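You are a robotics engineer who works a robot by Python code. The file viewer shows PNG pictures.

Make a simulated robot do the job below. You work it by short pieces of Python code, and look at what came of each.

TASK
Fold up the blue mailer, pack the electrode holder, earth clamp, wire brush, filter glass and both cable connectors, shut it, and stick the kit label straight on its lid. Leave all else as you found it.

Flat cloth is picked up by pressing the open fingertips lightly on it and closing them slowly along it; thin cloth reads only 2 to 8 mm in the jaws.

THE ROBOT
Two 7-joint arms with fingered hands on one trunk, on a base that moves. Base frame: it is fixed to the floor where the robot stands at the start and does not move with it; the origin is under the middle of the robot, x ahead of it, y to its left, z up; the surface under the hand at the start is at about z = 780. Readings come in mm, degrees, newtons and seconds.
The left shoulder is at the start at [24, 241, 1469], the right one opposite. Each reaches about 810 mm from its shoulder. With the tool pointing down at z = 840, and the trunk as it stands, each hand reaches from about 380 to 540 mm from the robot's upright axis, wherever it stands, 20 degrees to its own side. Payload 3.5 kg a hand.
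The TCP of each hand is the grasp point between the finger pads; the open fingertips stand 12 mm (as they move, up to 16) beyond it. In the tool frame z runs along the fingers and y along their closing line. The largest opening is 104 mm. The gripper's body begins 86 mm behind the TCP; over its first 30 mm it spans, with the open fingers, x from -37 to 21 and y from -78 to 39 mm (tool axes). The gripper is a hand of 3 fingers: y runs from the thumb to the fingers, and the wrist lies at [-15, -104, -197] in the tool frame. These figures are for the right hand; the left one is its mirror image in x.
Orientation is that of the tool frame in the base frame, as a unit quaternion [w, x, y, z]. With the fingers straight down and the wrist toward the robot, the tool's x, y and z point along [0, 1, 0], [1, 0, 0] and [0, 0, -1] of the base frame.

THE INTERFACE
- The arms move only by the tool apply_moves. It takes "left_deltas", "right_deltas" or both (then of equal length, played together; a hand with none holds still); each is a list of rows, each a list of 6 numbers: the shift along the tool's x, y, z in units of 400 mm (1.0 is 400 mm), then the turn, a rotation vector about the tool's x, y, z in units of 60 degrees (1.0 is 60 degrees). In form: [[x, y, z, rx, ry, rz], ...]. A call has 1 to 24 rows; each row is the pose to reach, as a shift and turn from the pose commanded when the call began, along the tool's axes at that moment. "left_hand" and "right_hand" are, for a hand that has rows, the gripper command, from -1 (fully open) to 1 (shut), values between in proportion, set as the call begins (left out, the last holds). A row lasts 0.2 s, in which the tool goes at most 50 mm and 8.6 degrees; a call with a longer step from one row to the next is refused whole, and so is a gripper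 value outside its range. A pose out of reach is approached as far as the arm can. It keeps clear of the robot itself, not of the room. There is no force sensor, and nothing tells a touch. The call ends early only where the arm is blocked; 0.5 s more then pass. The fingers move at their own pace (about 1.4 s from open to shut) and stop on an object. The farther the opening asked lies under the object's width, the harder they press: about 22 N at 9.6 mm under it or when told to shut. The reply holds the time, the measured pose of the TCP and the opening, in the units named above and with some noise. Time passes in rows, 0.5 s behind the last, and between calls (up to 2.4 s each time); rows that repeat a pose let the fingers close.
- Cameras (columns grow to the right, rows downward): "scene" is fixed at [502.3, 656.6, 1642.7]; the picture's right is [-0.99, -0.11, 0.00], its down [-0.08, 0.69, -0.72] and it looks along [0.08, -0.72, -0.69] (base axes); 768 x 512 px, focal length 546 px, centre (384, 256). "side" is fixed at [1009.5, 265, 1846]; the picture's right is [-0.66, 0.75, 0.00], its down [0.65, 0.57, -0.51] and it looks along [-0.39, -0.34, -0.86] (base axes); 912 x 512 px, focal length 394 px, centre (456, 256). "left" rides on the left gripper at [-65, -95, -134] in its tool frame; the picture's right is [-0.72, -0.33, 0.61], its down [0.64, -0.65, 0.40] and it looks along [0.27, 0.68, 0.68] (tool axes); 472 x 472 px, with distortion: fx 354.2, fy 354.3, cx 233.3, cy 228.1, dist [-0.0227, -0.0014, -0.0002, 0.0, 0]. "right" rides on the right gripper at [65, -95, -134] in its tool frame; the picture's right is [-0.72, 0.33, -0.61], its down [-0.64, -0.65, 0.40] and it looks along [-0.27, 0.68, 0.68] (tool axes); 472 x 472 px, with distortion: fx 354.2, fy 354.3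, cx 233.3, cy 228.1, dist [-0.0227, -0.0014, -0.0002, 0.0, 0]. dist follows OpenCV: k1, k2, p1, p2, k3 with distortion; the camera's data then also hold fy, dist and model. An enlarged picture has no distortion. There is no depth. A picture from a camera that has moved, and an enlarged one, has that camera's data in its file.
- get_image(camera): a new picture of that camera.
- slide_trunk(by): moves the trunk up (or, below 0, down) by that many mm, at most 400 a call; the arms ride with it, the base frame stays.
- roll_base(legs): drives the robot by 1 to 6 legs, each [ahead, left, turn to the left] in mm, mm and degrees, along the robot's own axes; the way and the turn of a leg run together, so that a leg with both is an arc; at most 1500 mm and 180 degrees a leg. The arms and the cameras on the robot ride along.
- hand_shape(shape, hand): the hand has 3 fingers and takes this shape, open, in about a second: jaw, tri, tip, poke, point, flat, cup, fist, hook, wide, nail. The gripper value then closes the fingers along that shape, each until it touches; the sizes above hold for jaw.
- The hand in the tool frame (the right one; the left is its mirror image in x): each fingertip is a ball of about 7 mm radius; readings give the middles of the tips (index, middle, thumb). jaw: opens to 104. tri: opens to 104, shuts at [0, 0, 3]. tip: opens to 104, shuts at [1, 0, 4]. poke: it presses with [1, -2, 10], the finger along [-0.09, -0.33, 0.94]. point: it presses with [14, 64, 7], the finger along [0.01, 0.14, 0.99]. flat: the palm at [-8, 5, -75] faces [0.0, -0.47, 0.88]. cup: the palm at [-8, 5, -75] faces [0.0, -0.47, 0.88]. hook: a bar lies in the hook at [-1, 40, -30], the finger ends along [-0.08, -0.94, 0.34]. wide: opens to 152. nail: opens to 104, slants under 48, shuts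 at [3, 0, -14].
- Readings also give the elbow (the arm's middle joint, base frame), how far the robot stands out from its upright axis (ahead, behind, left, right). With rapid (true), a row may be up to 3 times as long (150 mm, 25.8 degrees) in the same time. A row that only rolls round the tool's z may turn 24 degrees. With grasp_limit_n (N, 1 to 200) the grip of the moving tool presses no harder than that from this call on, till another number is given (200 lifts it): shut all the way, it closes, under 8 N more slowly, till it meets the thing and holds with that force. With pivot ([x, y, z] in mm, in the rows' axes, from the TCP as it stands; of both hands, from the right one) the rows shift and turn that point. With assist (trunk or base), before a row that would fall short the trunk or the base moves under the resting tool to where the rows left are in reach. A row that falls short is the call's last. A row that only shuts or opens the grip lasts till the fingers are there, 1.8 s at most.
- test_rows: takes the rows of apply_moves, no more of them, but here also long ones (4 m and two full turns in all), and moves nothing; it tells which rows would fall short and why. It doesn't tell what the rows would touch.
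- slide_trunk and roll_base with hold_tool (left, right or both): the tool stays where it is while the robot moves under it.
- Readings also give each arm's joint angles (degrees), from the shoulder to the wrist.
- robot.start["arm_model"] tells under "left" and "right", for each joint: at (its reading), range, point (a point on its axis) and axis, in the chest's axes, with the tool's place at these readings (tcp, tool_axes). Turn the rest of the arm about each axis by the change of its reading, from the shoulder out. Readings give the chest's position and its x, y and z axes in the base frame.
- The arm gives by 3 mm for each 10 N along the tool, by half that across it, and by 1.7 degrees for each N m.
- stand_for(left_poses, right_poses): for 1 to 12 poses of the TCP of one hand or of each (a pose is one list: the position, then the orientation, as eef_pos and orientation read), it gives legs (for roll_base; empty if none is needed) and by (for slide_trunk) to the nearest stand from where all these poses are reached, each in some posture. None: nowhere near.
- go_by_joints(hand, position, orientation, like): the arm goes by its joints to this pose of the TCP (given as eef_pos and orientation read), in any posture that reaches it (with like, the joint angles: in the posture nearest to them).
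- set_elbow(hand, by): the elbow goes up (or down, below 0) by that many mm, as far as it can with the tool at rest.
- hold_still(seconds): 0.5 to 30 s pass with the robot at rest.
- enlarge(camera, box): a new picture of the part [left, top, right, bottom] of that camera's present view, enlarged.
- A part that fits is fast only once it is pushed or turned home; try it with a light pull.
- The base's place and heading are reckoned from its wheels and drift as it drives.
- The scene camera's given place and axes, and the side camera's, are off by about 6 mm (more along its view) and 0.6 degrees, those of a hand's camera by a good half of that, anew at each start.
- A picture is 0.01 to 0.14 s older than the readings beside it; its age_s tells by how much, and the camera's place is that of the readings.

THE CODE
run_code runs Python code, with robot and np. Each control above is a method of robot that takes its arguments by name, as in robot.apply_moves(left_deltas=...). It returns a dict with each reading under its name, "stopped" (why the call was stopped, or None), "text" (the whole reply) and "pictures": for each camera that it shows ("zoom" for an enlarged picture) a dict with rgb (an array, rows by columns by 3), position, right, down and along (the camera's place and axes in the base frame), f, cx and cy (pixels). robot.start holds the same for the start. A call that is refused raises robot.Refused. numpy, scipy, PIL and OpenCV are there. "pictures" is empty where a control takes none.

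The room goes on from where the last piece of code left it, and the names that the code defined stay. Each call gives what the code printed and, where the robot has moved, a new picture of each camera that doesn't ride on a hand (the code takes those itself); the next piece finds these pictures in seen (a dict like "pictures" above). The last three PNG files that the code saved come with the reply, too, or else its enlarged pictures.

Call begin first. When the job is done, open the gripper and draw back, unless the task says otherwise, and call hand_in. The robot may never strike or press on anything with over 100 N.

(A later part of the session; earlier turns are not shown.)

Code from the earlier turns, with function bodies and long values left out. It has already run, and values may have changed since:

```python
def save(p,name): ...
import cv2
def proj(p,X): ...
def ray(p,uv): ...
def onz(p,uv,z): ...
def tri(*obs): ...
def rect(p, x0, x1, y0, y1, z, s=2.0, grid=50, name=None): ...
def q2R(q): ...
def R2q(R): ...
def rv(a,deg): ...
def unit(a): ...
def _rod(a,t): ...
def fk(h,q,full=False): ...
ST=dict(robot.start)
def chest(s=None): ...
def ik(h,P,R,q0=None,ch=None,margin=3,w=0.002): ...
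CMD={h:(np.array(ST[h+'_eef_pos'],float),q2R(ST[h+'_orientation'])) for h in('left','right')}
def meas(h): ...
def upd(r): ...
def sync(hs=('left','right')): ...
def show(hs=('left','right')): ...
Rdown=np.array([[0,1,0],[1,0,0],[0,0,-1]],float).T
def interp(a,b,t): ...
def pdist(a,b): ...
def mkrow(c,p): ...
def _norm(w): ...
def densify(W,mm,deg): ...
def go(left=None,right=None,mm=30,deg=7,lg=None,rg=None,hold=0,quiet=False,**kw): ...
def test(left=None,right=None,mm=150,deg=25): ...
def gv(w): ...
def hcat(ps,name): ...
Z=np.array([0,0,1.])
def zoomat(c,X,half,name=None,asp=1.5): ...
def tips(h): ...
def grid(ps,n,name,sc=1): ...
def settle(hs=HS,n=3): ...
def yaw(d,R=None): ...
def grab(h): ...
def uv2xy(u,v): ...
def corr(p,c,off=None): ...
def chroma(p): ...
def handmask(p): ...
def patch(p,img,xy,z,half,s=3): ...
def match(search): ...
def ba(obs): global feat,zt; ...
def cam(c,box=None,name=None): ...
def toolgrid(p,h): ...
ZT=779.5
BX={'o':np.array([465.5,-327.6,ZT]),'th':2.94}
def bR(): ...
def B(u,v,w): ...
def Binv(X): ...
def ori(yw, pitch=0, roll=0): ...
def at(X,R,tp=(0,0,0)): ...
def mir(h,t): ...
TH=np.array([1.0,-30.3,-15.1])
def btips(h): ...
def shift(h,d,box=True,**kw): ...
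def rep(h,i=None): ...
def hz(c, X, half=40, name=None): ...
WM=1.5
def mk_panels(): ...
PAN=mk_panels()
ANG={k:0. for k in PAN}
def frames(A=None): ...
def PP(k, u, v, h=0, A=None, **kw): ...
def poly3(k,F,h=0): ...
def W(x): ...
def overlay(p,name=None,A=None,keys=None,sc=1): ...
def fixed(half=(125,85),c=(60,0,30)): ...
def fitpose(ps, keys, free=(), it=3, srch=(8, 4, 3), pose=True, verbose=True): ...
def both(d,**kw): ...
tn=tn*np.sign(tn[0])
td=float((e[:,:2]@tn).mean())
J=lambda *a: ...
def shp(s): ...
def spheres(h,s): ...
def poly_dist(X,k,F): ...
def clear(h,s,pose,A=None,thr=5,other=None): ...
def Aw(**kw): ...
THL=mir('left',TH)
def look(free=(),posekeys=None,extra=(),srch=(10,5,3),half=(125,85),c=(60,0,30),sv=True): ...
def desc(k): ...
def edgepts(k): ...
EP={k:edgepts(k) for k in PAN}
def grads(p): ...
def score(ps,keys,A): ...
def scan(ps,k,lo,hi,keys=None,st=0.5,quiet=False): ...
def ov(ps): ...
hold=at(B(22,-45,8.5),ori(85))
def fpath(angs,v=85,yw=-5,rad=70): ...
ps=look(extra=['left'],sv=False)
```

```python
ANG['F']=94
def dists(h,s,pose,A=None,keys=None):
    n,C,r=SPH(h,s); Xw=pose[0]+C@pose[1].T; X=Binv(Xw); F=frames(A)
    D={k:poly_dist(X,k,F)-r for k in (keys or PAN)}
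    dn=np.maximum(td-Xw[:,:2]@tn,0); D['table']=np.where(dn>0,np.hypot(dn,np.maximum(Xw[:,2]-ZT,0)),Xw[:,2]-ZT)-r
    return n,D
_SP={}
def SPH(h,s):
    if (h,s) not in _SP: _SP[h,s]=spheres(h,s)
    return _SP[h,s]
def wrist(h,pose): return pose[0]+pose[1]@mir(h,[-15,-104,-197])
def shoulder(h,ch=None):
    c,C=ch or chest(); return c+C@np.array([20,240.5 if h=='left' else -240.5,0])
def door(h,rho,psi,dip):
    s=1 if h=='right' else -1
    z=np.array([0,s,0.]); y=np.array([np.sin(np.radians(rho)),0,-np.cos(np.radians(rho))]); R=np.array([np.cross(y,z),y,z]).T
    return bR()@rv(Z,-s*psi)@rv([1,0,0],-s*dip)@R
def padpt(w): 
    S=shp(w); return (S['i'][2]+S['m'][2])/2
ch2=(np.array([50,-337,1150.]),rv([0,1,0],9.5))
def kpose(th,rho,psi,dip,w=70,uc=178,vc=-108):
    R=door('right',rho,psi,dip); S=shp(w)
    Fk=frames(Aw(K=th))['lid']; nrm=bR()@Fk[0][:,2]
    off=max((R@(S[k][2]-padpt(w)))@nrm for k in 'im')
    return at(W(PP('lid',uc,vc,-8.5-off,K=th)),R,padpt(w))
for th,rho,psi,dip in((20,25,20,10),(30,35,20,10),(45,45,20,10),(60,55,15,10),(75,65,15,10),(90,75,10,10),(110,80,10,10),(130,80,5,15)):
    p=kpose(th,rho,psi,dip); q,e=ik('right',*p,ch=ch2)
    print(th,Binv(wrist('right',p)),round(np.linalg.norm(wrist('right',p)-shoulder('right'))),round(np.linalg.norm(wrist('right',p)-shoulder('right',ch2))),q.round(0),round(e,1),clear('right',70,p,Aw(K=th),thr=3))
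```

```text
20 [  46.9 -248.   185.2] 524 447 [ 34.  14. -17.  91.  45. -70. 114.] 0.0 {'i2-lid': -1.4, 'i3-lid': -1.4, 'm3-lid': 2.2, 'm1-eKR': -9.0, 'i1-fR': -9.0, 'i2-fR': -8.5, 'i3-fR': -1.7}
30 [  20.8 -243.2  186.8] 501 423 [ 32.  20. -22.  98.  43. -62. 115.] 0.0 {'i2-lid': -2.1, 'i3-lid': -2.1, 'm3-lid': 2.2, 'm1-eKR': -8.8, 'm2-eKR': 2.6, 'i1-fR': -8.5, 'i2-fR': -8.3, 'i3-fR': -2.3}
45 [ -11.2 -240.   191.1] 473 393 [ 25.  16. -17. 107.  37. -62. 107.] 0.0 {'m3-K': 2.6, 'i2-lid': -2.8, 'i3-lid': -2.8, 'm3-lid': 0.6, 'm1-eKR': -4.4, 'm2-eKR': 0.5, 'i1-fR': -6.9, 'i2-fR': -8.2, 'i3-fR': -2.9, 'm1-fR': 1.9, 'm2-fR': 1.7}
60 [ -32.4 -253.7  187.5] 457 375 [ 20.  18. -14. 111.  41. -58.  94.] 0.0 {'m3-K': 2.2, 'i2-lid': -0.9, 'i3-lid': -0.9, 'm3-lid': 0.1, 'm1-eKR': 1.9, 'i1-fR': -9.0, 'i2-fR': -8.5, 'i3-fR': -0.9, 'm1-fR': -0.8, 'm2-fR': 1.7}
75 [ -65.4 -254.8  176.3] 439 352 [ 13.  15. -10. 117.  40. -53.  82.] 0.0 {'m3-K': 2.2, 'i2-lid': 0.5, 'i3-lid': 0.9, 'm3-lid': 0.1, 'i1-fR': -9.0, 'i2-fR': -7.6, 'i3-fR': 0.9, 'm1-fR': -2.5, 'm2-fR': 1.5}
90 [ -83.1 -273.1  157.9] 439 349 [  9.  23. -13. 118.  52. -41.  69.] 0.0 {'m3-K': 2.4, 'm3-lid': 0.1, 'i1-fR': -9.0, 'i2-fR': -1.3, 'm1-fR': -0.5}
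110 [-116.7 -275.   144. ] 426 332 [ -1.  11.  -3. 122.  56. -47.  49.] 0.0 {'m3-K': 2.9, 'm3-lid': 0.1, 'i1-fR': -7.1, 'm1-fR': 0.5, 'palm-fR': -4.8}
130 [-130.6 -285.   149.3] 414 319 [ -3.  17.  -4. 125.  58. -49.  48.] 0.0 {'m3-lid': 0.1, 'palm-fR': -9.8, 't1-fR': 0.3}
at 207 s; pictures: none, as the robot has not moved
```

```python
from scipy.optimize import minimize
def kcost(x,th,w,prev=None):
    rho,psi,dip,uc,vc=x; p=kpose(th,rho,psi,dip,w,uc,vc); n,D=dists('right',w,p,Aw(K=th),['base','F','eFR','K','lid','eKR','fR','SR','IR'])
    tip=(n=='i3')|(n=='m3'); c=0
    for k,d in D.items():
        m=np.where(tip,0,3) if k in('K','lid','eKR','fR') else 10
        c+=(np.maximum(m-d,0)**2).max()
    c+=max(np.linalg.norm(wrist('right',p)-shoulder('right'))-560,0)**2*.3+max(vc+100,0)**2+max(-113-vc,0)**2+max(uc-190,0)**2+max(150-uc,0)**2
    c+=0.002*((rho-min(th+5,85))**2+psi**2+dip**2)+0.01*(uc-172)**2
    if prev is not None: c+=0.004*((x-prev)[1:]**2).sum()
    return c
KS={}
for w in(50,75):
    x=np.array([20,5,0,170,-110.]); prev=None
    for th in(20,35,50,70,90,110,130):
        s=minimize(kcost,x,args=(th,w,prev),method='Powell',options=dict(xtol=0.1,ftol=0.01,maxfev=500)); x=s.x; prev=x.copy(); KS[w,th]=x.copy()
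        p=kpose(th,*x[:3],w,*x[3:]); q,e=ik('right',*p)
        print(w,th,x,round(s.fun,1),Binv(wrist('right',p)).round(0),q.round(0),round(e,1),clear('right',w,p,Aw(K=th),thr=1))
```

```text
50 20 [  -0.5   20.2   20.6  169.9 -114.2] 196.0 [ 109. -241.  219.] [  85.   12. -139.   43.   -9.   35.  -82.] 0.0 {'m3-K': 0.1, 'm3-lid': 0.2, 'i1-eKR': -0.8, 'i2-eKR': 0.6, 'm1-eKR': -9.0, 'm2-eKR': 0.6, 'i2-fR': -0.5}
50 35 [  -2.1   18.    14.1  171.3 -112.2] 148.8 [ 106. -263.  223.] [  84.   18. -131.   46.  -10.   37.  -88.] 0.0 {'m3-K': 0.2, 'm3-lid': 0.1, 'm1-eKR': -9.0, 'm2-eKR': 0.9}
50 50 [  43.5   -2.3    7.6  171.7 -112.6] 2.2 [  52. -304.  180.] [ 36.  18. -24.  60.  81. -56.  53.] 0.0 {'m3-K': 0.1, 'm3-lid': 0.1}
50 70 [  75.    -1.5    5.   171.9 -112.6] 0.1 [  -8. -314.  124.] [ 23.  17. -16.  65. 102. -47.   7.] 0.0 {'i3-lid': 0.1}
50 90 [  85.    -1.     3.4  172.  -112.6] 0.0 [ -42. -315.  103.] [ 16.  14. -10.  69. 108. -49.  -8.] 0.0 {'m3-K': 0.1, 'm3-lid': 0.1}
50 110 [  85.    -0.7    2.2  172.  -112.6] 0.0 [ -72. -315.   98.] [ 10.  15.  -9.  76. 109. -48.  -8.] 0.0 {'m3-K': 0.1, 'm3-lid': 0.1}
50 130 [  85.    -0.4    1.5  172.  -112.6] 0.0 [-100. -314.   85.] [  5.  14.  -7.  79. 110. -49. -11.] 0.0 {'m3-K': 0.5, 'm3-lid': 0.1}
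75 20 [  31.2    5.3    2.1  182.5 -114.1] 155.9 [  75. -301.  154.] [ 45.  14. -28.  40.  89. -53.  56.] 0.0 {'i3-lid': 0.1, 'i1-fR': -7.0, 'i2-fR': -3.8, 'i3-fR': 0.3}
75 35 [  28.6    4.7   -6.2  182.6 -114.6] 23.3 [  71. -320.  154.] [ 43.  15. -24.  41.  95. -59.  55.] 0.0 {'m3-lid': 0.1, 'i1-fR': -0.2}
75 50 [  40.4   -3.4   -4.   174.8 -113. ] 1.1 [  56. -326.  157.] [ 39.  18. -24.  50.  97. -60.  45.] 0.0 {'m3-K': 0.6, 'm3-lid': 0.1}
75 70 [  63.8   -6.5   -1.1  172.9 -113. ] 0.4 [   7. -329.  134.] [ 27.  20. -19.  63. 105. -54.  19.] 0.0 {'m3-K': 0.1, 'm3-lid': 0.1}
75 90 [  70.2   -4.6   -0.7  172.2 -113. ] 0.5 [ -34. -325.  128.] [ 17.  19. -14.  74. 103. -51.  15.] 0.0 {'m3-K': 0.1, 'm3-lid': 0.1}
75 110 [  84.7   -4.2    0.7  172.3 -112.8] 0.0 [ -72. -324.   95.] [ 11.  16.  -9.  74. 112. -53.  -9.] 0.0 {'m3-K': 0.1, 'm3-lid': 0.1}
75 130 [  85.    -3.2    0.7  172.3 -112.8] 0.0 [-103. -321.   83.] [  5.  15.  -8.  78. 112. -52. -11.] 0.0 {'m3-K': 0.5, 'm3-lid': 0.1}
at 207 s; pictures: none, as the robot has not moved
```

```python
def tpose(th,yw,pit,rol,uc,vc):
    R=bR()@rv([0,1,0],-rol)@rv(Z,yw)@rv([0,1,0],-pit)@Rdown
    return at(W(PP('lid',uc,vc,-9.3,K=th)),R,TH)
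def tcost(x,th,prev=None,ch=None):
    yw,pit,rol,uc,vc=x; p=tpose(th,*x); n,D=dists('right','nail',p,Aw(K=th),['base','F','eFR','K','lid','eKR','fR','SR','IR'])
    tip=(n=='t3'); c=0
    for k,d in D.items():
        m=np.where(tip,0,2) if k in('K','lid','eKR','fR') else np.where(tip,2,8)
        c+=(np.maximum(m-d,0)**2).max()
    c+=max(np.linalg.norm(wrist('right',p)-shoulder('right',ch))-560,0)**2*.3+0.05*(vc+120)**2+0.05*(uc-162)**2
    c+=0.001*((yw-85)**2+(pit-25)**2+(rol-th*.7)**2)
    if prev is not None: c+=0.002*((x-prev)[:2]**2).sum()
    return c
TS={}
for nm,ch in(('now',None),('low',ch2)):
    x=np.array([80,25,10,162,-125.]); prev=None
    for th in(15,30,45,60,75,90):
        s=minimize(tcost,x,args=(th,prev,ch),method='Nelder-Mead',options=dict(xatol=0.2,fatol=0.02,maxfev=500,initial_simplex=x+np.vstack([np.zeros(5),np.diag([8,8,10,4,4])]))); x=s.x; prev=x.copy(); TS[nm,th]=x.copy()
        p=tpose(th,*x); q,e=ik('right',*p,ch=ch)
        print(nm,th,x,round(s.fun,1),Binv(wrist('right',p)).round(0),q.round(0),round(e,1),clear('right','nail',p,Aw(K=th),thr=1))
```

```text
now 15 [  65.7    9.4   39.1  185.5 -139.7] 65.5 [  58. -240.  132.] [  41.    8.  -29.   42.  102.  -30. -127.] 0.0 {'i3-lid': -0.0, 't2-eKR': 0.0, 't2-fR': 0.8, 't3-fR': 0.3}
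now 30 [  82.    18.5   38.4  174.8 -134.4] 25.3 [  73. -263.  156.] [  44.   12.  -32.   43.  103.  -47. -132.] 0.0 {'i3-lid': 1.0, 't2-eKR': 0.2, 't2-fR': 1.0, 't3-fR': 0.3}
now 45 [  97.6   23.7   39.2  165.9 -133.2] 11.9 [  88. -270.  182.] [  48.   14.  -37.   43.  100.  -60. -134.] 0.0 {'t3-fR': 0.4}
now 60 [ 101.4   37.1   54.7  164.2 -130.8] 8.2 [  77. -293.  166.] [  44.   13.  -23.   43.   98.  -74. -155.] 0.0 {'t3-K': 0.4, 't3-fR': 0.6}
now 75 [ 100.3   40.9   66.1  164.3 -129.6] 6.3 [  49. -299.  158.] [  36.   14.  -18.   54.   99.  -74. -163.] 0.0 {'t3-K': 0.3, 't3-fR': 0.6}
now 90 [ 100.2   51.5   61.   163.  -128.4] 5.1 [  66. -311.  153.] [  42.   15.  -24.   43.  108.  -86. -165.] 0.0 {'t3-K': 0.3, 't3-eKR': 1.0, 't3-fR': 0.9}
low 15 [ 104.3   21.5   22.7  165.9 -135.3] 23.2 [ 156. -262.  164.] [  61.   16.  -40.   46.   95.  -75. -110.] 0.0 {'i3-K': 1.0, 't2-fR': 1.0, 't3-fR': 0.5}
low 30 [ 101.3   37.6   29.6  164.6 -130.5] 8.4 [ 152. -293.  145.] [  58.   15.  -30.   43.  103.  -82. -123.] 0.0 {'t3-K': 0.4, 't3-fR': 0.5}
low 45 [ 100.3   40.9   36.1  164.2 -129.6] 6.1 [ 132. -299.  153.] [  52.   17.  -25.   56.  103.  -82. -123.] 0.0 {'t3-K': 0.3, 't3-fR': 0.6}
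low 60 [ 100.2   53.    31.6  163.5 -128. ] 5.0 [ 146. -312.  137.] [  56.   14.  -22.   43.  110.  -94. -126.] 0.0 {'t3-K': 0.3, 't3-fR': 0.7}
low 75 [ 102.1   63.8   46.5  162.3 -121.4] 2.2 [ 140. -309.  128.] [  55.   16.  -25.   45.  116. -100. -141.] 0.0 {'t3-K': 0.3, 't3-lid': 0.4, 't3-fR': 0.8}
low 90 [ 102.    64.4   61.9  162.3 -120.9] 1.9 [ 107. -309.  138.] [  46.   21.  -26.   63.  116.  -94. -149.] 0.0 {'t3-K': 0.3, 't3-lid': 0.4, 't3-fR': 0.8}
at 207 s; pictures: none, as the robot has not moved
```

```python
shift('right',[0,0,30],mm=8)
go(right=at(B(110,-260,150),ori(60)),left=at(B(-80,35,125),ori(0)))
upd(robot.hand_shape(shape='jaw',hand='left')); go(lg=gv(36),rg=gv(90),hold=4,quiet=True)
ps=look(extra=['left'],sv=False); scan(ps,'F',80,110)
pin=at(W(PP('F',-81.7-56,35)),ori(0,-(ANG['F']-90)),[0,0,3])
print(clear('left',36,pin))
go(left=pin,mm=12)
go(lg=1,hold=5,grasp_limit_n=15); rep('left')
ps=look(extra=['left'],sv=False); scan(ps,'F',80,110); ov(ps)
```

```text
left p [ 357.9 -285.8  904.5] err [2.3 1.3 0. ] rot err 0.4 w 45.3 q [  14.    7.  -45.  127.  -16. -102.   40.]
right p [ 540.6 -586.1  929. ] err [-0.7 -1.3 -0.5] rot err 0.4 w 101.0 q [ 50.  36. -33.  77.  74. -74. -42.]
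n 378 med 0.32 o [ 435.1 -323.2  779.5] th -0.83 {}
F [(95.0, 55.1), (99.0, 34.9), (104.5, 21.4)]
{}
left p [ 360.6 -287.1  838.5] err [ 1.5 -0.  -1.3] rot err 0.4 w 36.5 q [ 14.  10. -46. 116. -10. -93.  45.]
left p [ 360.5 -287.   838.6] err [ 1.4  0.1 -1.2] rot err 0.4 w 0.0 q [ 14.  10. -46. 116. -10. -93.  45.]
left err [ 1.4  0.1 -1.2] tips [-72.3  30.2  54.6] [-70.8  46.7  54.7] [-84.2  34.8  56. ] w 0.0
n 375 med 0.30 o [ 435.3 -323.   779.5] th -0.86 {}
F [(93.0, 52.5)]
at 220 s; pictures: scene, side, z1.png, z2.png, z3.png
```

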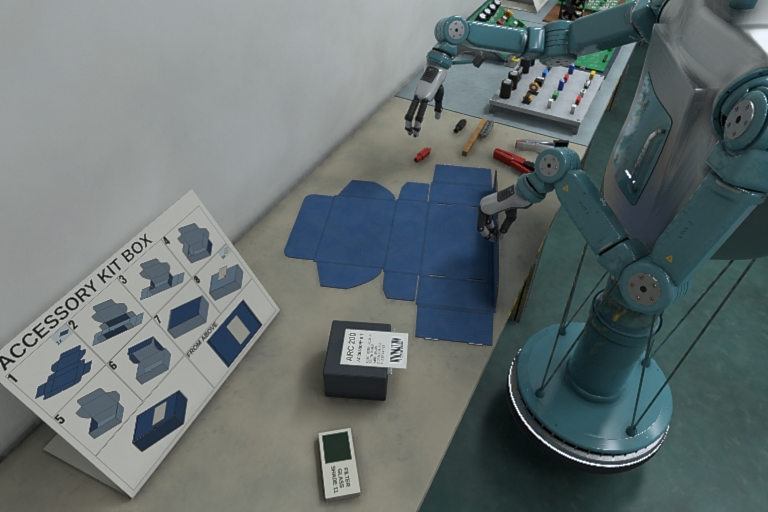

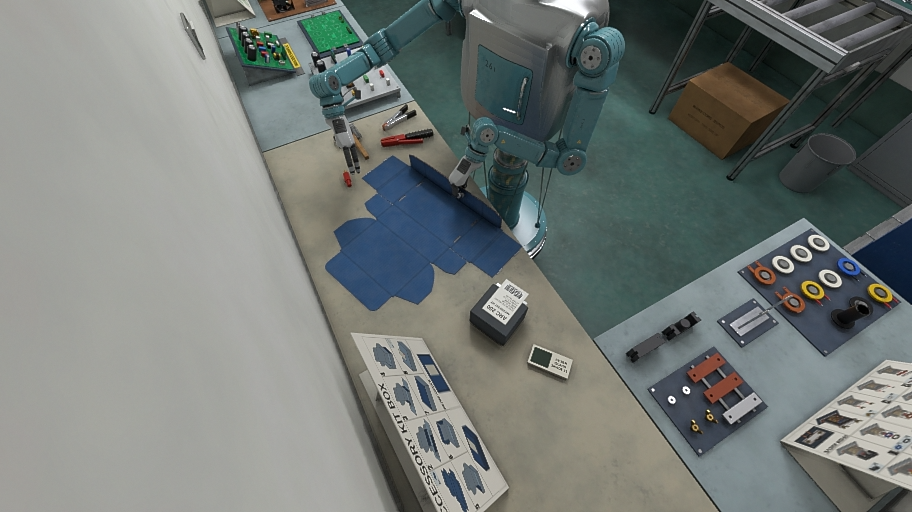

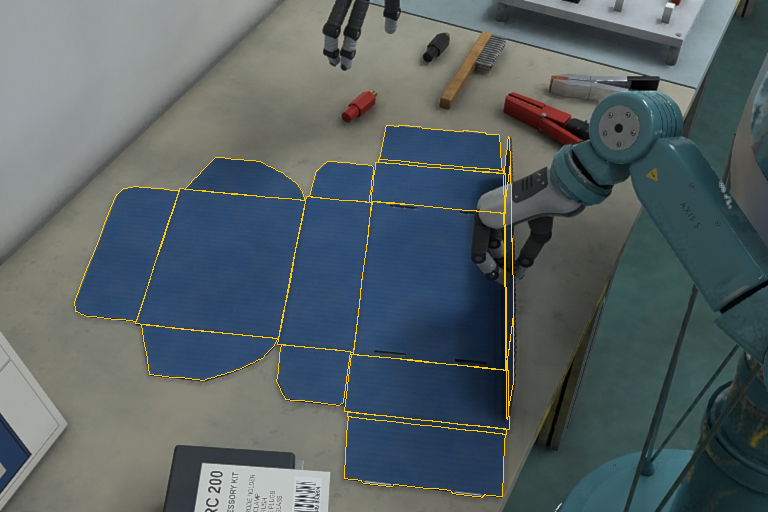

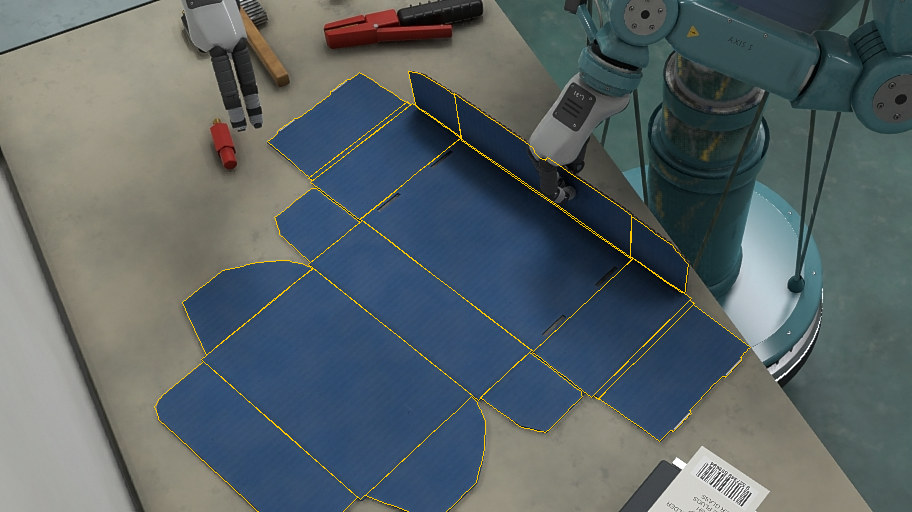

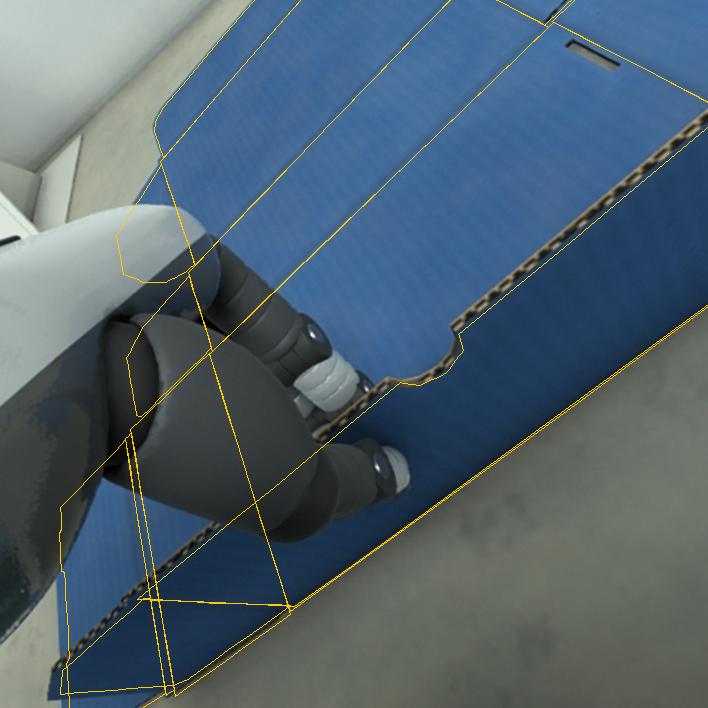

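```python
ANG.update(pitch=0.,roll=0.,lift=0.)
def frames(A=None):
    A=A or ANG
    R0=_rod(np.array([0,1.,0]),np.radians(A['pitch']))@_rod(np.array([1.,0,0]),np.radians(A['roll'])); c=np.array([81.7,0,0])
    F={'base':(R0,c-R0@c+np.array([0,0,A['lift']]))}
    for k,(par,pt,ax,_) in PAN.items():
        if par is None: continue
        R,t=F[par]; Ri=_rod(np.array([ax[0],ax[1],0.]),np.radians(A[k])); p=np.array([pt[0],pt[1],WM])
        F[k]=(R@Ri,t+R@(p-Ri@p))
    return F
def rotabout(pose,piv,ax,deg):
    R=rv(ax,deg); return (piv+R@(pose[0]-piv),R@pose[1])
pin0=CMD['left']; piv=B(398,0,0); axv=bR()@[0,1,0]
def tiltpose(a): 
    p=rotabout(pin0,piv,axv,a); return (p[0],rv(axv,a*0.3)@p[1])
go(left=[tiltpose(a) for a in np.arange(1,12.1,1)],mm=10,hold=2); rep('left')
ANG.update(pitch=14,lift=60,K=3,lid=2); BX0=dict(BX); BX['o']=BX['o']+bR()@[7,0,0]
ps=list(fixed())
fitpose(ps,list(PAN),free=['pitch','roll','lift','K','lid','tuck','F','SL','SR'],srch=(16,10,5,3)); ov(ps)
print(PP('lid',172,-120),PP('tuck',398,100),PP('tuck',398,-100))
```

```text
left p [ 383.7 -285.3  937.1] err [ 1.7  2.1 -0.1] rot err 0.2 w 0.0 q [  43.   12.  -49.  113.   27. -115.   57.]
left err [ 1.7  2.2 -0.1] tips [-50.7  32.  152.5] [-49.2  48.5 152.3] [-61.8  36.7 157. ] w 0.0
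n 390 med 0.28 o [ 436.9 -321.2  779.5] th -1.02 {'pitch': np.float64(15.2), 'roll': np.float64(0.1), 'lift': np.float64(59.8), 'K': np.float64(2.2), 'lid': np.float64(2.7), 'tuck': np.float64(-1.2), 'F': np.float64(93.5), 'SL': np.float64(0.2), 'SR': np.float64(-0.4)}
[ 170.1 -120.    41.3] [392.3 100.   -0.2] [ 392.2 -100.    -0.5]
at 223 s; pictures: scene, side, z1.png, z2.png
```

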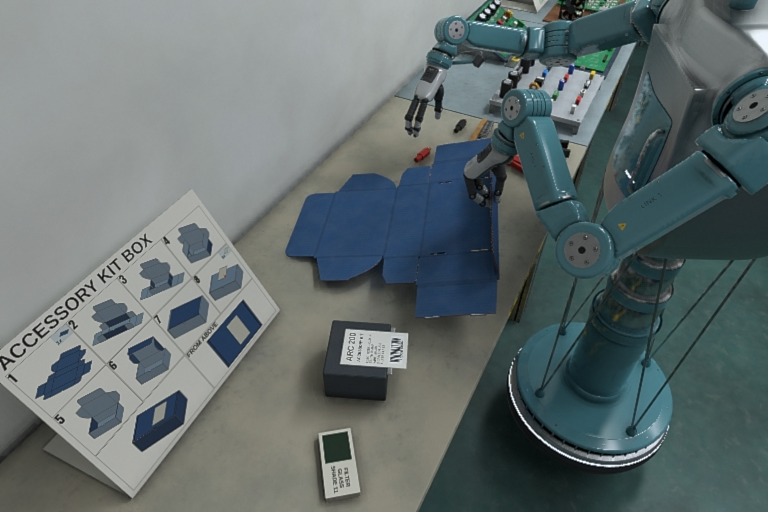

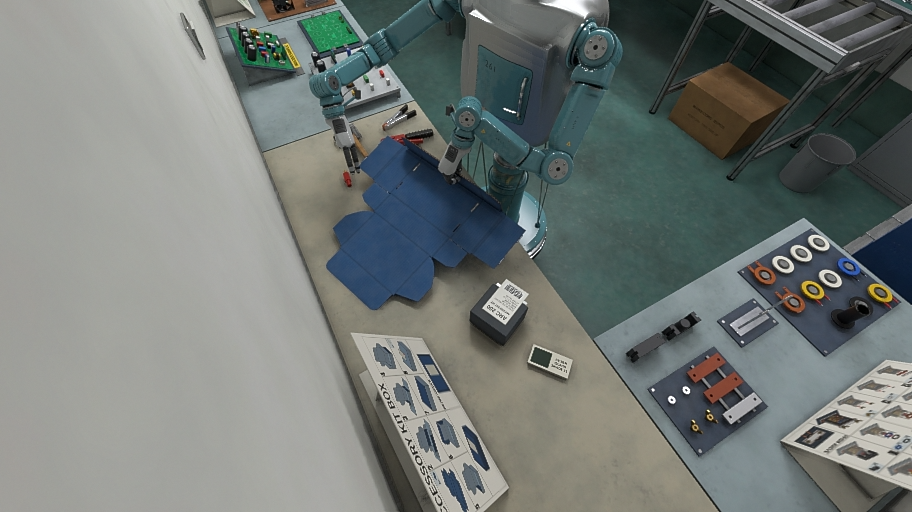

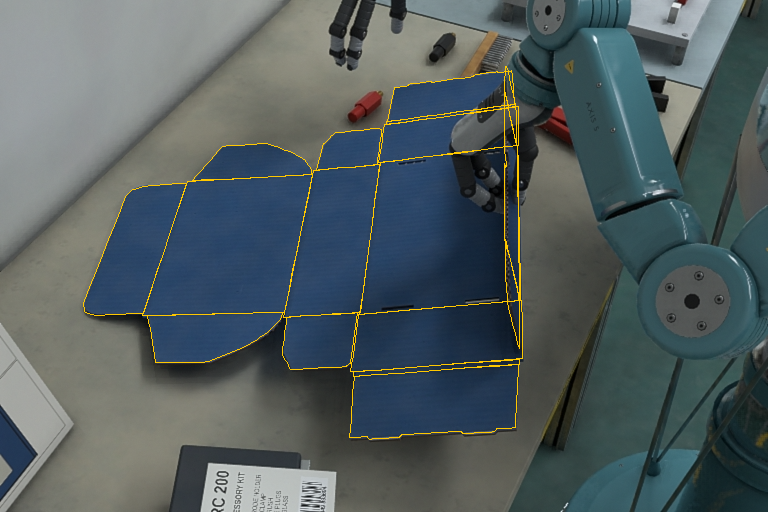

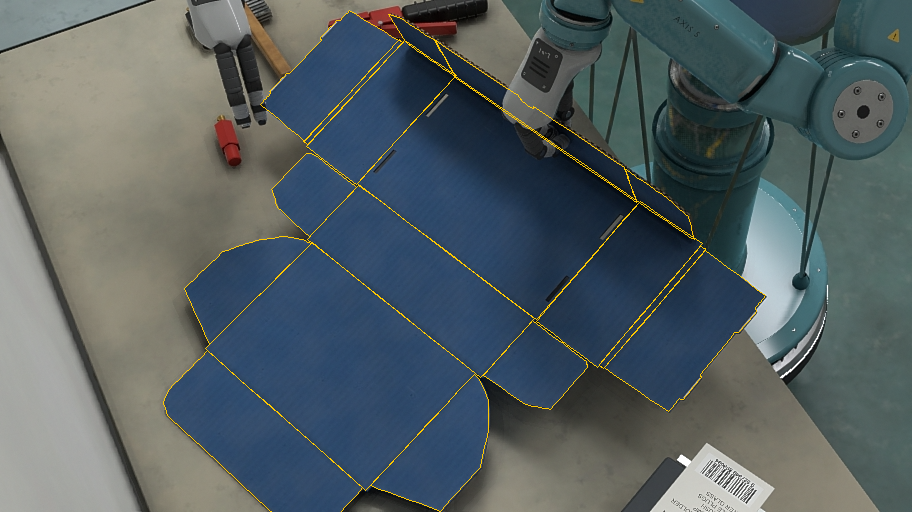

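```python
def kpose2(A,rho,psi,dip,w,uc,vc,gap=0):
    R=door('right',rho,psi,dip); S=shp(w)
    nrm=bR()@frames(A)['lid'][0][:,2]
    off=max((R@(S[k][2]-padpt(w)))@nrm for k in 'im')
    return at(W(PP('lid',uc,vc,-8.5-off-gap,A=A)),R,padpt(w))
def kcost2(x,w):
    rho,psi,dip,uc,vc=x; p=kpose2(ANG,rho,psi,dip,w,uc,vc,x_gap); n,D=dists('right',w,p,ANG,['base','F','eFR','K','lid','eKR','fR','SR','IR'])
    tip=(n=='i3')|(n=='m3'); c=0
    for k,d in D.items():
        m=np.where(tip,0,1) if k in('K','lid','eKR','fR') else (4 if k=='table' else 8)
        c+=(np.maximum(m-d,0)**2).max()*(3 if k=='table' else 1)
    c+=max(np.linalg.norm(wrist('right',p)-shoulder('right'))-568,0)**2*.3+max(vc+100,0)**2+max(-118-vc,0)**2+max(uc-195,0)**2+max(150-uc,0)**2
    return c+0.002*((rho-10)**2+psi**2+dip**2)+0.01*(uc-172)**2
for w in(75,90,104):
  for x_gap in(1,7):
    x=np.array([15,10,-3,175,-112.])
    s=minimize(kcost2,x,args=(w,),method='Nelder-Mead',options=dict(xatol=0.2,fatol=0.02,maxfev=500,initial_simplex=x+np.vstack([np.zeros(5),np.diag([10,8,6,8,4])]))); x=s.x
    p=kpose2(ANG,*x[:3],w,*x[3:],x_gap); q,e=ik('right',*p)
    print(w,x_gap,x,round(s.fun,1),Binv(wrist('right',p)).round(0),q.round(0),round(e,1),clear('right',w,p,thr=5))
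```

```text
75 1 [  -4.1   25.3    4.1  186.1 -118.2] 64.3 [  99. -289.  191.] [ 49.  10. -22.  38.  72. -62. 106.] 0.0 {'i3-lid': 1.1, 'm3-lid': 3.1, 'i1-eKR': -2.2, 'm1-eKR': -6.7, 'palm-eKR': -6.7, 'i1-fR': 0.2, 'i2-fR': 0.5, 'i3-fR': 1.1}
75 7 [   3.1   12.7    8.   169.4 -107.5] 66.0 [ 105. -277.  198.] [ 52.  11. -29.  37.  74. -65.  95.] 0.0 {'i1-eKR': -7.1, 'm1-eKR': -7.1, 'palm-eKR': -7.1, 'i1-fR': 2.4, 'i2-fR': 2.9}
90 1 [   3.1   14.    -0.4  169.7 -109.2] 77.5 [  97. -300.  184.] [ 49.  12. -24.  37.  80. -65.  88.] 0.0 {'i2-K': 3.8, 'i2-lid': 1.5, 'i3-lid': 0.8, 'i1-eKR': -7.2, 'i2-eKR': 2.0, 'm1-eKR': -7.2, 'palm-eKR': -7.2, 'i1-fR': -0.6, 'i2-fR': -2.0, 'i3-fR': 0.6}
90 7 [  -5.    22.7    2.9  178.3 -116.9] 61.8 [ 100. -295.  190.] [ 50.  11. -22.  37.  75. -64. 103.] 0.0 {'i1-eKR': -6.7, 'm1-eKR': -6.7, 'palm-eKR': -6.7, 'i1-fR': 3.3, 'i2-fR': 2.9}
104 1 [  11.3   22.2   -0.1  162.2 -118.2] 102.2 [  41. -287.  187.] [ 33.  14. -17.  65.  66. -58. 102.] 0.0 {'i2-K': 0.9, 'i3-K': -0.3, 'i3-lid': 1.1, 'i1-eKR': -9.0, 'i2-eKR': -6.8, 'i3-eKR': -0.4, 'm1-eKR': -7.7, 'palm-eKR': -7.8, 'i2-fR': 0.6, 'i3-fR': -0.2}
104 7 [  -3.1   20.8   -1.3  177.  -114.2] 65.1 [  96. -304.  182.] [ 49.  12. -23.  36.  81. -64.  96.] 0.0 {'i1-eKR': -6.9, 'm1-eKR': -6.9, 'palm-eKR': -6.9, 'i1-fR': 1.3, 'i2-fR': 0.9, 'i3-fR': 4.9}
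at 223 s; pictures: none, as the robot has not moved
```

```python
ch3=(np.array([44,-337,1160.]),rv([0,1,0],9))
def kcost2(x,w):
    rho,psi,dip,uc,vc=x; p=kpose2(ANG,rho,psi,dip,w,uc,vc,x_gap); n,D=dists('right',w,p,ANG,['base','F','eFR','K','lid','eKR','fR','SR','IR'])
    tip=(n=='i3')|(n=='m3'); c=0
    for k,d in D.items():
        m=np.where(tip,0,3) if k in('K','lid','eKR','fR') else (4 if k=='table' else 8)
        c+=(np.maximum(m-d,0)**2).max()*(3 if k=='table' else 1)
    c+=max(np.linalg.norm(wrist('right',p)-shoulder('right',ch3))-568,0)**2*.3+max(vc+100,0)**2+max(-115-vc,0)**2+max(uc-195,0)**2+max(150-uc,0)**2
    return c+0.002*((rho-10)**2+psi**2+dip**2)+0.01*(uc-172)**2
for w in(60,75,90):
  for x_gap in(1,6):
    x=np.array([0,0,0,175,-112.])
    s=minimize(kcost2,x,args=(w,),method='Nelder-Mead',options=dict(xatol=0.2,fatol=0.02,maxfev=500,initial_simplex=x+np.vstack([np.zeros(5),np.diag([10,8,6,8,4])]))); x=s.x
    p=kpose2(ANG,*x[:3],w,*x[3:],x_gap); q,e=ik('right',*p,ch=ch3,q0=[45,14,-25,45,90,-60,60])
    print(w,x_gap,x,round(s.fun,1),Binv(wrist('right',p)).round(0),q.round(0),round(e,1),clear('right',w,p,thr=5))
for d in(0,-8,-15):
    p=(CMD['left'][0],rv(axv,d)@CMD['left'][1]); print(d,ik('left',*p,ch=ch3))
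```

```text
60 1 [   1.2   -1.8    1.4  174.5 -116.3] 10.8 [ 161. -314.  175.] [ 63.  16. -32.  36.  86. -83.  87.] 0.0 {'m3-K': 5.0, 'i3-lid': 1.1, 'm3-lid': 4.7, 'palm-eKR': 1.4, 'i1-fR': 1.0, 'i2-fR': 3.9, 'i3-fR': 2.3, 'm1-table': 3.2, 'm2-table': 3.7}
60 6 [  -1.2   -3.3    7.9  173.  -116.5] 12.8 [ 169. -296.  193.] [ 66.  15. -35.  36.  82. -85.  92.] 0.0 {'palm-eKR': 1.2, 'i1-fR': 0.6, 'i2-fR': 4.5, 'm1-table': 3.6, 'm2-table': 4.1}
75 1 [  -0.8    4.6   -5.3  184.2 -115.7] 7.8 [ 153. -328.  157.] [ 61.  16. -28.  36.  91. -80.  89.] 0.0 {'i3-lid': 1.1, 'm3-lid': 4.2, 'palm-eKR': 1.8, 'i1-fR': 1.5, 'i2-fR': 3.9, 'i3-fR': 2.0, 'm1-table': 3.4, 'm2-table': 3.9}
75 6 [  -1.6    1.7    0.9  180.9 -116.1] 11.9 [ 162. -314.  175.] [ 63.  16. -31.  36.  86. -82.  92.] 0.0 {'palm-eKR': 1.4, 'i1-fR': 0.9, 'i2-fR': 4.4, 'm1-table': 3.2, 'm2-table': 3.7}
90 1 [  -1.6    9.5  -11.8  191.6 -115.1] 6.3 [ 142. -339.  138.] [ 58.  17. -24.  37.  95. -78.  88.] 0.0 {'i3-lid': 1.1, 'm3-lid': 4.1, 'palm-eKR': 2.3, 'i1-fR': 2.1, 'i2-fR': 3.3, 'i3-fR': 1.8, 'm1-table': 3.7, 'm2-table': 4.2}
90 6 [  -0.6    4.4   -6.   184.3 -115.8] 7.6 [ 152. -330.  157.] [ 61.  16. -28.  36.  91. -80.  89.] 0.0 {'palm-eKR': 1.7, 'i1-fR': 1.6, 'i2-fR': 4.1, 'm1-table': 3.5, 'm2-table': 4.0}
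0 (array([  76.8,   21.3,  -66.9,  120.3,   60.8, -112. ,   84.9]), 0.00016122574080484808)
-8 (array([  77.4,   22.1,  -70.2,  126.5,   53.8, -112. ,   88.6]), 0.00019311965651373612)
-15 (array([  78.9,   22.7,  -74.7,  131.3,   47.4, -112. ,   92.4]), 0.00023890332815079666)
at 223 s; pictures: none, as the robot has not moved
```

```python
def tiltpose(a,pull=0,extra=0): 
    p=rotabout(pin0,piv,axv,a); return (p[0]-bR()@[pull,0,0],rv(axv,extra)@p[1])
for ex in(0,-6,-12):
    p=tiltpose(15,50,ex); print(ex,p[0],ik('left',*p)); test(left=p)
```

```text
0 [ 340.9 -286.7  960.6] (array([  58.4,   21.4,  -66.4,  122.8,   45.1, -112. ,   80.7]), 0.00014518003528864526)
every row is in reach
left fingertips at the last pose, as now bent (base frame): [[344.0, -290.0, 956.0], [345.0, -274.0, 955.0], [333.0, -285.0, 961.0]]
-6 [ 340.9 -286.7  960.6] (array([  58.2,   22.2,  -69.4,  127. ,   38.8, -112. ,   82.8]), 0.00017565180417209632)
every row is in reach
left fingertips at the last pose, as now bent (base frame): [[344.0, -290.0, 956.0], [345.0, -274.0, 955.0], [333.0, -285.0, 960.0]]
-12 [ 340.9 -286.7  960.6] (array([  58.6,   22.9,  -73.3,  130.7,   32.3, -112. ,   85.3]), 0.0002257179802480235)
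every row is in reach
left fingertips at the last pose, as now bent (base frame): [[345.0, -290.0, 956.0], [346.0, -274.0, 956.0], [333.0, -285.0, 959.0]]
at 223 s; pictures: scene, side
```

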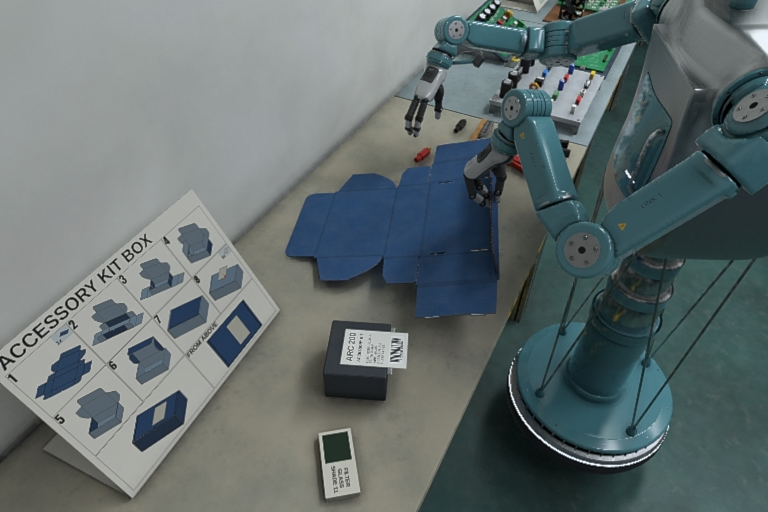

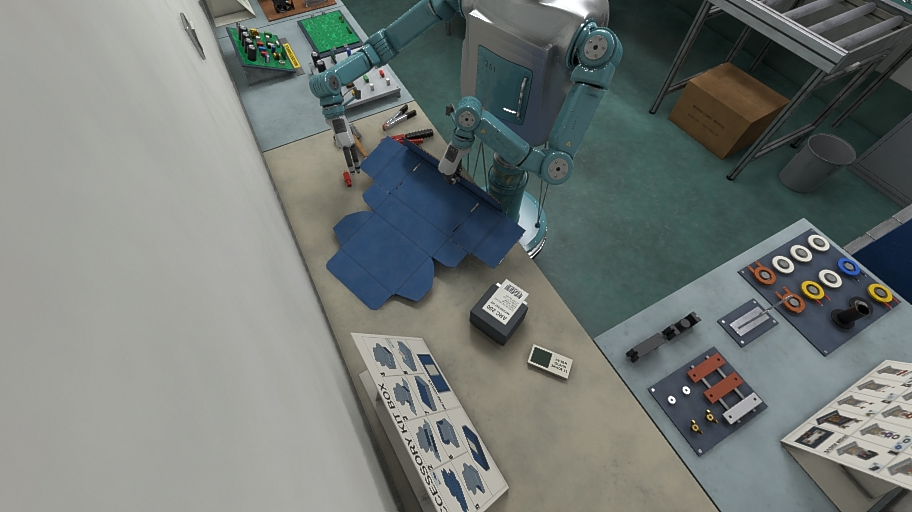

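```python
go(left=tiltpose(15,50,0),mm=6,hold=2); rep('left'); print(ST['left_elbow'],ST['chest position'])
ANG.update(pitch=18,lift=75); BX['o']=BX['o']+bR()@[-46,0,0]
ps=list(fixed())
fitpose(ps,list(PAN),free=['pitch','roll','lift','K','lid','tuck','F','SL','SR'],srch=(16,10,5,3)); ov(ps)
print(PP('lid',172,-120),PP('tuck',398,100),PP('tuck',398,-100))
ch3=None
for w in(70,85):
  for x_gap in(1,6):
    x=np.array([0,0,0,175,-112.])
    s=minimize(kcost2,x,args=(w,),method='Nelder-Mead',options=dict(xatol=0.2,fatol=0.02,maxfev=500,initial_simplex=x+np.vstack([np.zeros(5),np.diag([10,8,6,8,4])]))); x=s.x
    p=kpose2(ANG,*x[:3],w,*x[3:],x_gap); q,e=ik('right',*p,q0=[45,14,-25,45,90,-60,60])
    print(w,x_gap,x,round(s.fun,1),Binv(wrist('right',p)).round(0),q.round(0),round(e,1),clear('right',w,p,thr=6))
```

```text
left p [ 342.6 -284.7  960. ] err [ 1.7  2.  -0.6] rot err 0.2 w 0.0 q [  53.   20.  -61.  123.   41. -116.   76.]
left err [ 1.7  2.  -0.6] tips [-92.2  28.5 176.1] [-93.1  45.5 174.9] [-104.1   33.6  182.8] w 0.0
[265.3, -20.6, 1059.2] [18.3, -336.7, 1249.7]
n 415 med 0.33 o [ 392.9 -319.3  779.5] th 0.03 {'pitch': np.float64(17.1), 'roll': np.float64(0.1), 'lift': np.float64(75.6), 'K': np.float64(1.8), 'lid': np.float64(2.0), 'tuck': np.float64(-1.3), 'F': np.float64(92.4), 'SL': np.float64(0.7), 'SR': np.float64(0.2)}
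[ 169.2 -120.    53.3] [388.9 100.    0.1] [ 388.8 -100.    -0.2]
70 1 [  30.7   -2.3   -5.9  182.8 -116.7] 12.2 [ 100. -332.  133.] [ 43.  14. -22.  36.  95. -66.  45.] 0.0 {'i3-lid': 1.1, 'palm-eKR': 0.8, 'i1-fR': 2.1, 'i2-fR': 3.8, 'i3-fR': 2.0}
70 6 [  30.8   -6.2   -4.7  169.8 -116.8] 10.0 [ 100. -334.  136.] [ 43.  15. -23.  36.  95. -69.  44.] 0.0 {'palm-eKR': 0.8, 'm1-table': 5.1, 'm2-table': 5.6}
85 1 [  26.     2.2   -9.4  192.9 -116.9] 19.2 [  99. -333.  132.] [ 43.  14. -20.  34.  96. -66.  50.] 0.0 {'i3-lid': 1.1, 'palm-eKR': 0.8, 'i1-fR': 1.5, 'i2-fR': 3.1, 'i3-fR': 1.8}
85 6 [  31.8   -2.8   -5.4  188.1 -116.6] 10.1 [  99. -332.  133.] [ 43.  14. -22.  36.  95. -66.  43.] 0.0 {'palm-eKR': 1.6, 'i1-fR': 2.3, 'i2-fR': 4.8, 'm1-table': 5.0, 'm2-table': 5.5}
at 225 s; pictures: scene, side, z1.png, z2.png
```

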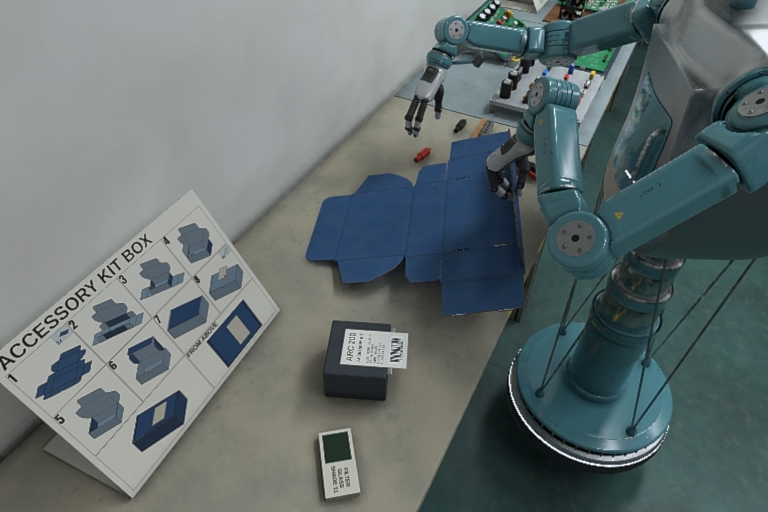

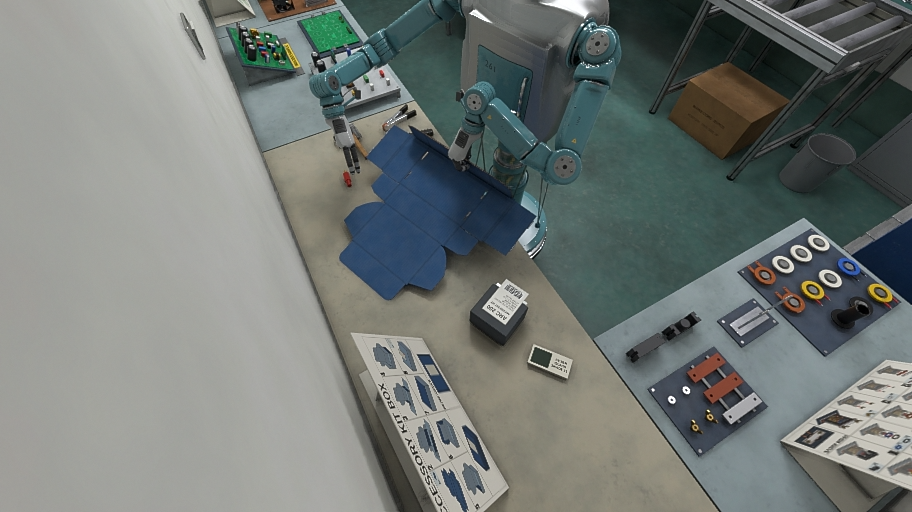

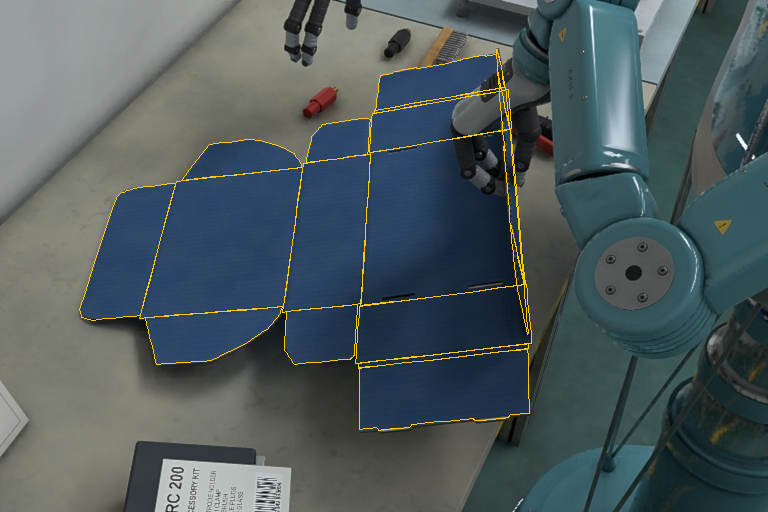

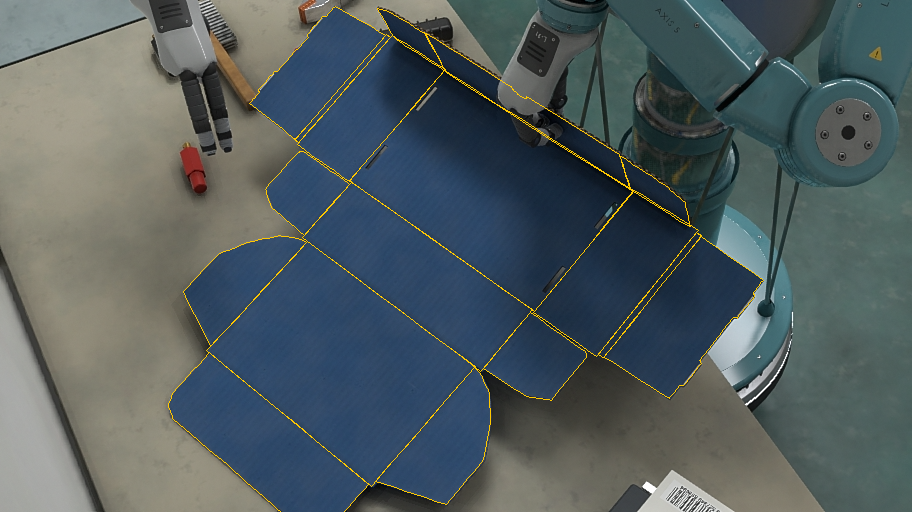

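```python
r=upd(robot.slide_trunk(by=-60,hold_tool='both')); print(r['stopped']); upd(robot.hold_still(seconds=0.5)); show(); print(ST['chest position'],ST['left_elbow'])
ps=list(fixed())
fitpose(ps,list(PAN),free=['pitch','roll','lift','K','lid','tuck','F','SL','SR'],srch=(8,5,3))
w=75; x_gap=5
x=np.array([20,0,0,175,-112.])
s=minimize(kcost2,x,args=(w,),method='Nelder-Mead',options=dict(xatol=0.2,fatol=0.02,maxfev=500,initial_simplex=x+np.vstack([np.zeros(5),np.diag([10,8,6,8,4])]))); x=s.x; xe=x.copy()
pe=kpose2(ANG,*x[:3],w,*x[3:],x_gap); print(x,s.fun,Binv(wrist('right',pe)))
def sh(p,d): return (p[0]+bR()@np.asarray(d,float),p[1])
for d in([0,0,0],[2,-30,0],[5,-60,0],[8,-90,2],[10,-105,10],[10,-110,40],[10,-110,90]):
    p=sh(pe,d); print(d,round(np.linalg.norm(wrist('right',p)-shoulder('right'))),clear('right',w,p,thr=8))
```

```text
None
left p [ 341.9 -285.8  960.2] err [ 1.   0.9 -0.4] rot err 0.2 w 0.0 q [  72.   22.  -67.  128.   59. -115.   90.]
right p [ 541.  -585.6  928.6] err [-0.3 -0.8 -0.9] rot err 0.4 w 88.0 q [ 55.  40. -32.  86.  76. -80. -35.]
[32.9, -337.4, 1192.0] [320.6, -13.1, 1073.4]
n 380 med 0.26 o [ 392.6 -320.   779.5] th 0.16 {'pitch': np.float64(17.5), 'roll': np.float64(0.1), 'lift': np.float64(75.5), 'K': np.float64(1.8), 'lid': np.float64(2.6), 'tuck': np.float64(-1.4), 'F': np.float64(92.5), 'SL': np.float64(0.6), 'SR': np.float64(0.1)}
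[  14.1   -7.4   -7.9  170.9 -115. ] 0.28206862139121 [ 144.2 -337.4  147.7]
[0, 0, 0] 558 {'i3-lid': 5.1, 'palm-eKR': 3.0, 'i1-fR': 5.4, 'i2-fR': 7.5, 'i3-fR': 6.2, 'm1-table': 7.6}
[2, -30, 0] 565 {'i2-fR': 7.2, 'i3-fR': 4.6, 'm1-table': 7.6}
[5, -60, 0] 574 {'m1-table': 7.6}
[8, -90, 2] 584 {}
[10, -105, 10] 587 {}
[10, -110, 40] 576 {}
[10, -110, 90] 559 {}
at 227 s; pictures: scene, side, 279_zoom.png, 280_zoom.png
```

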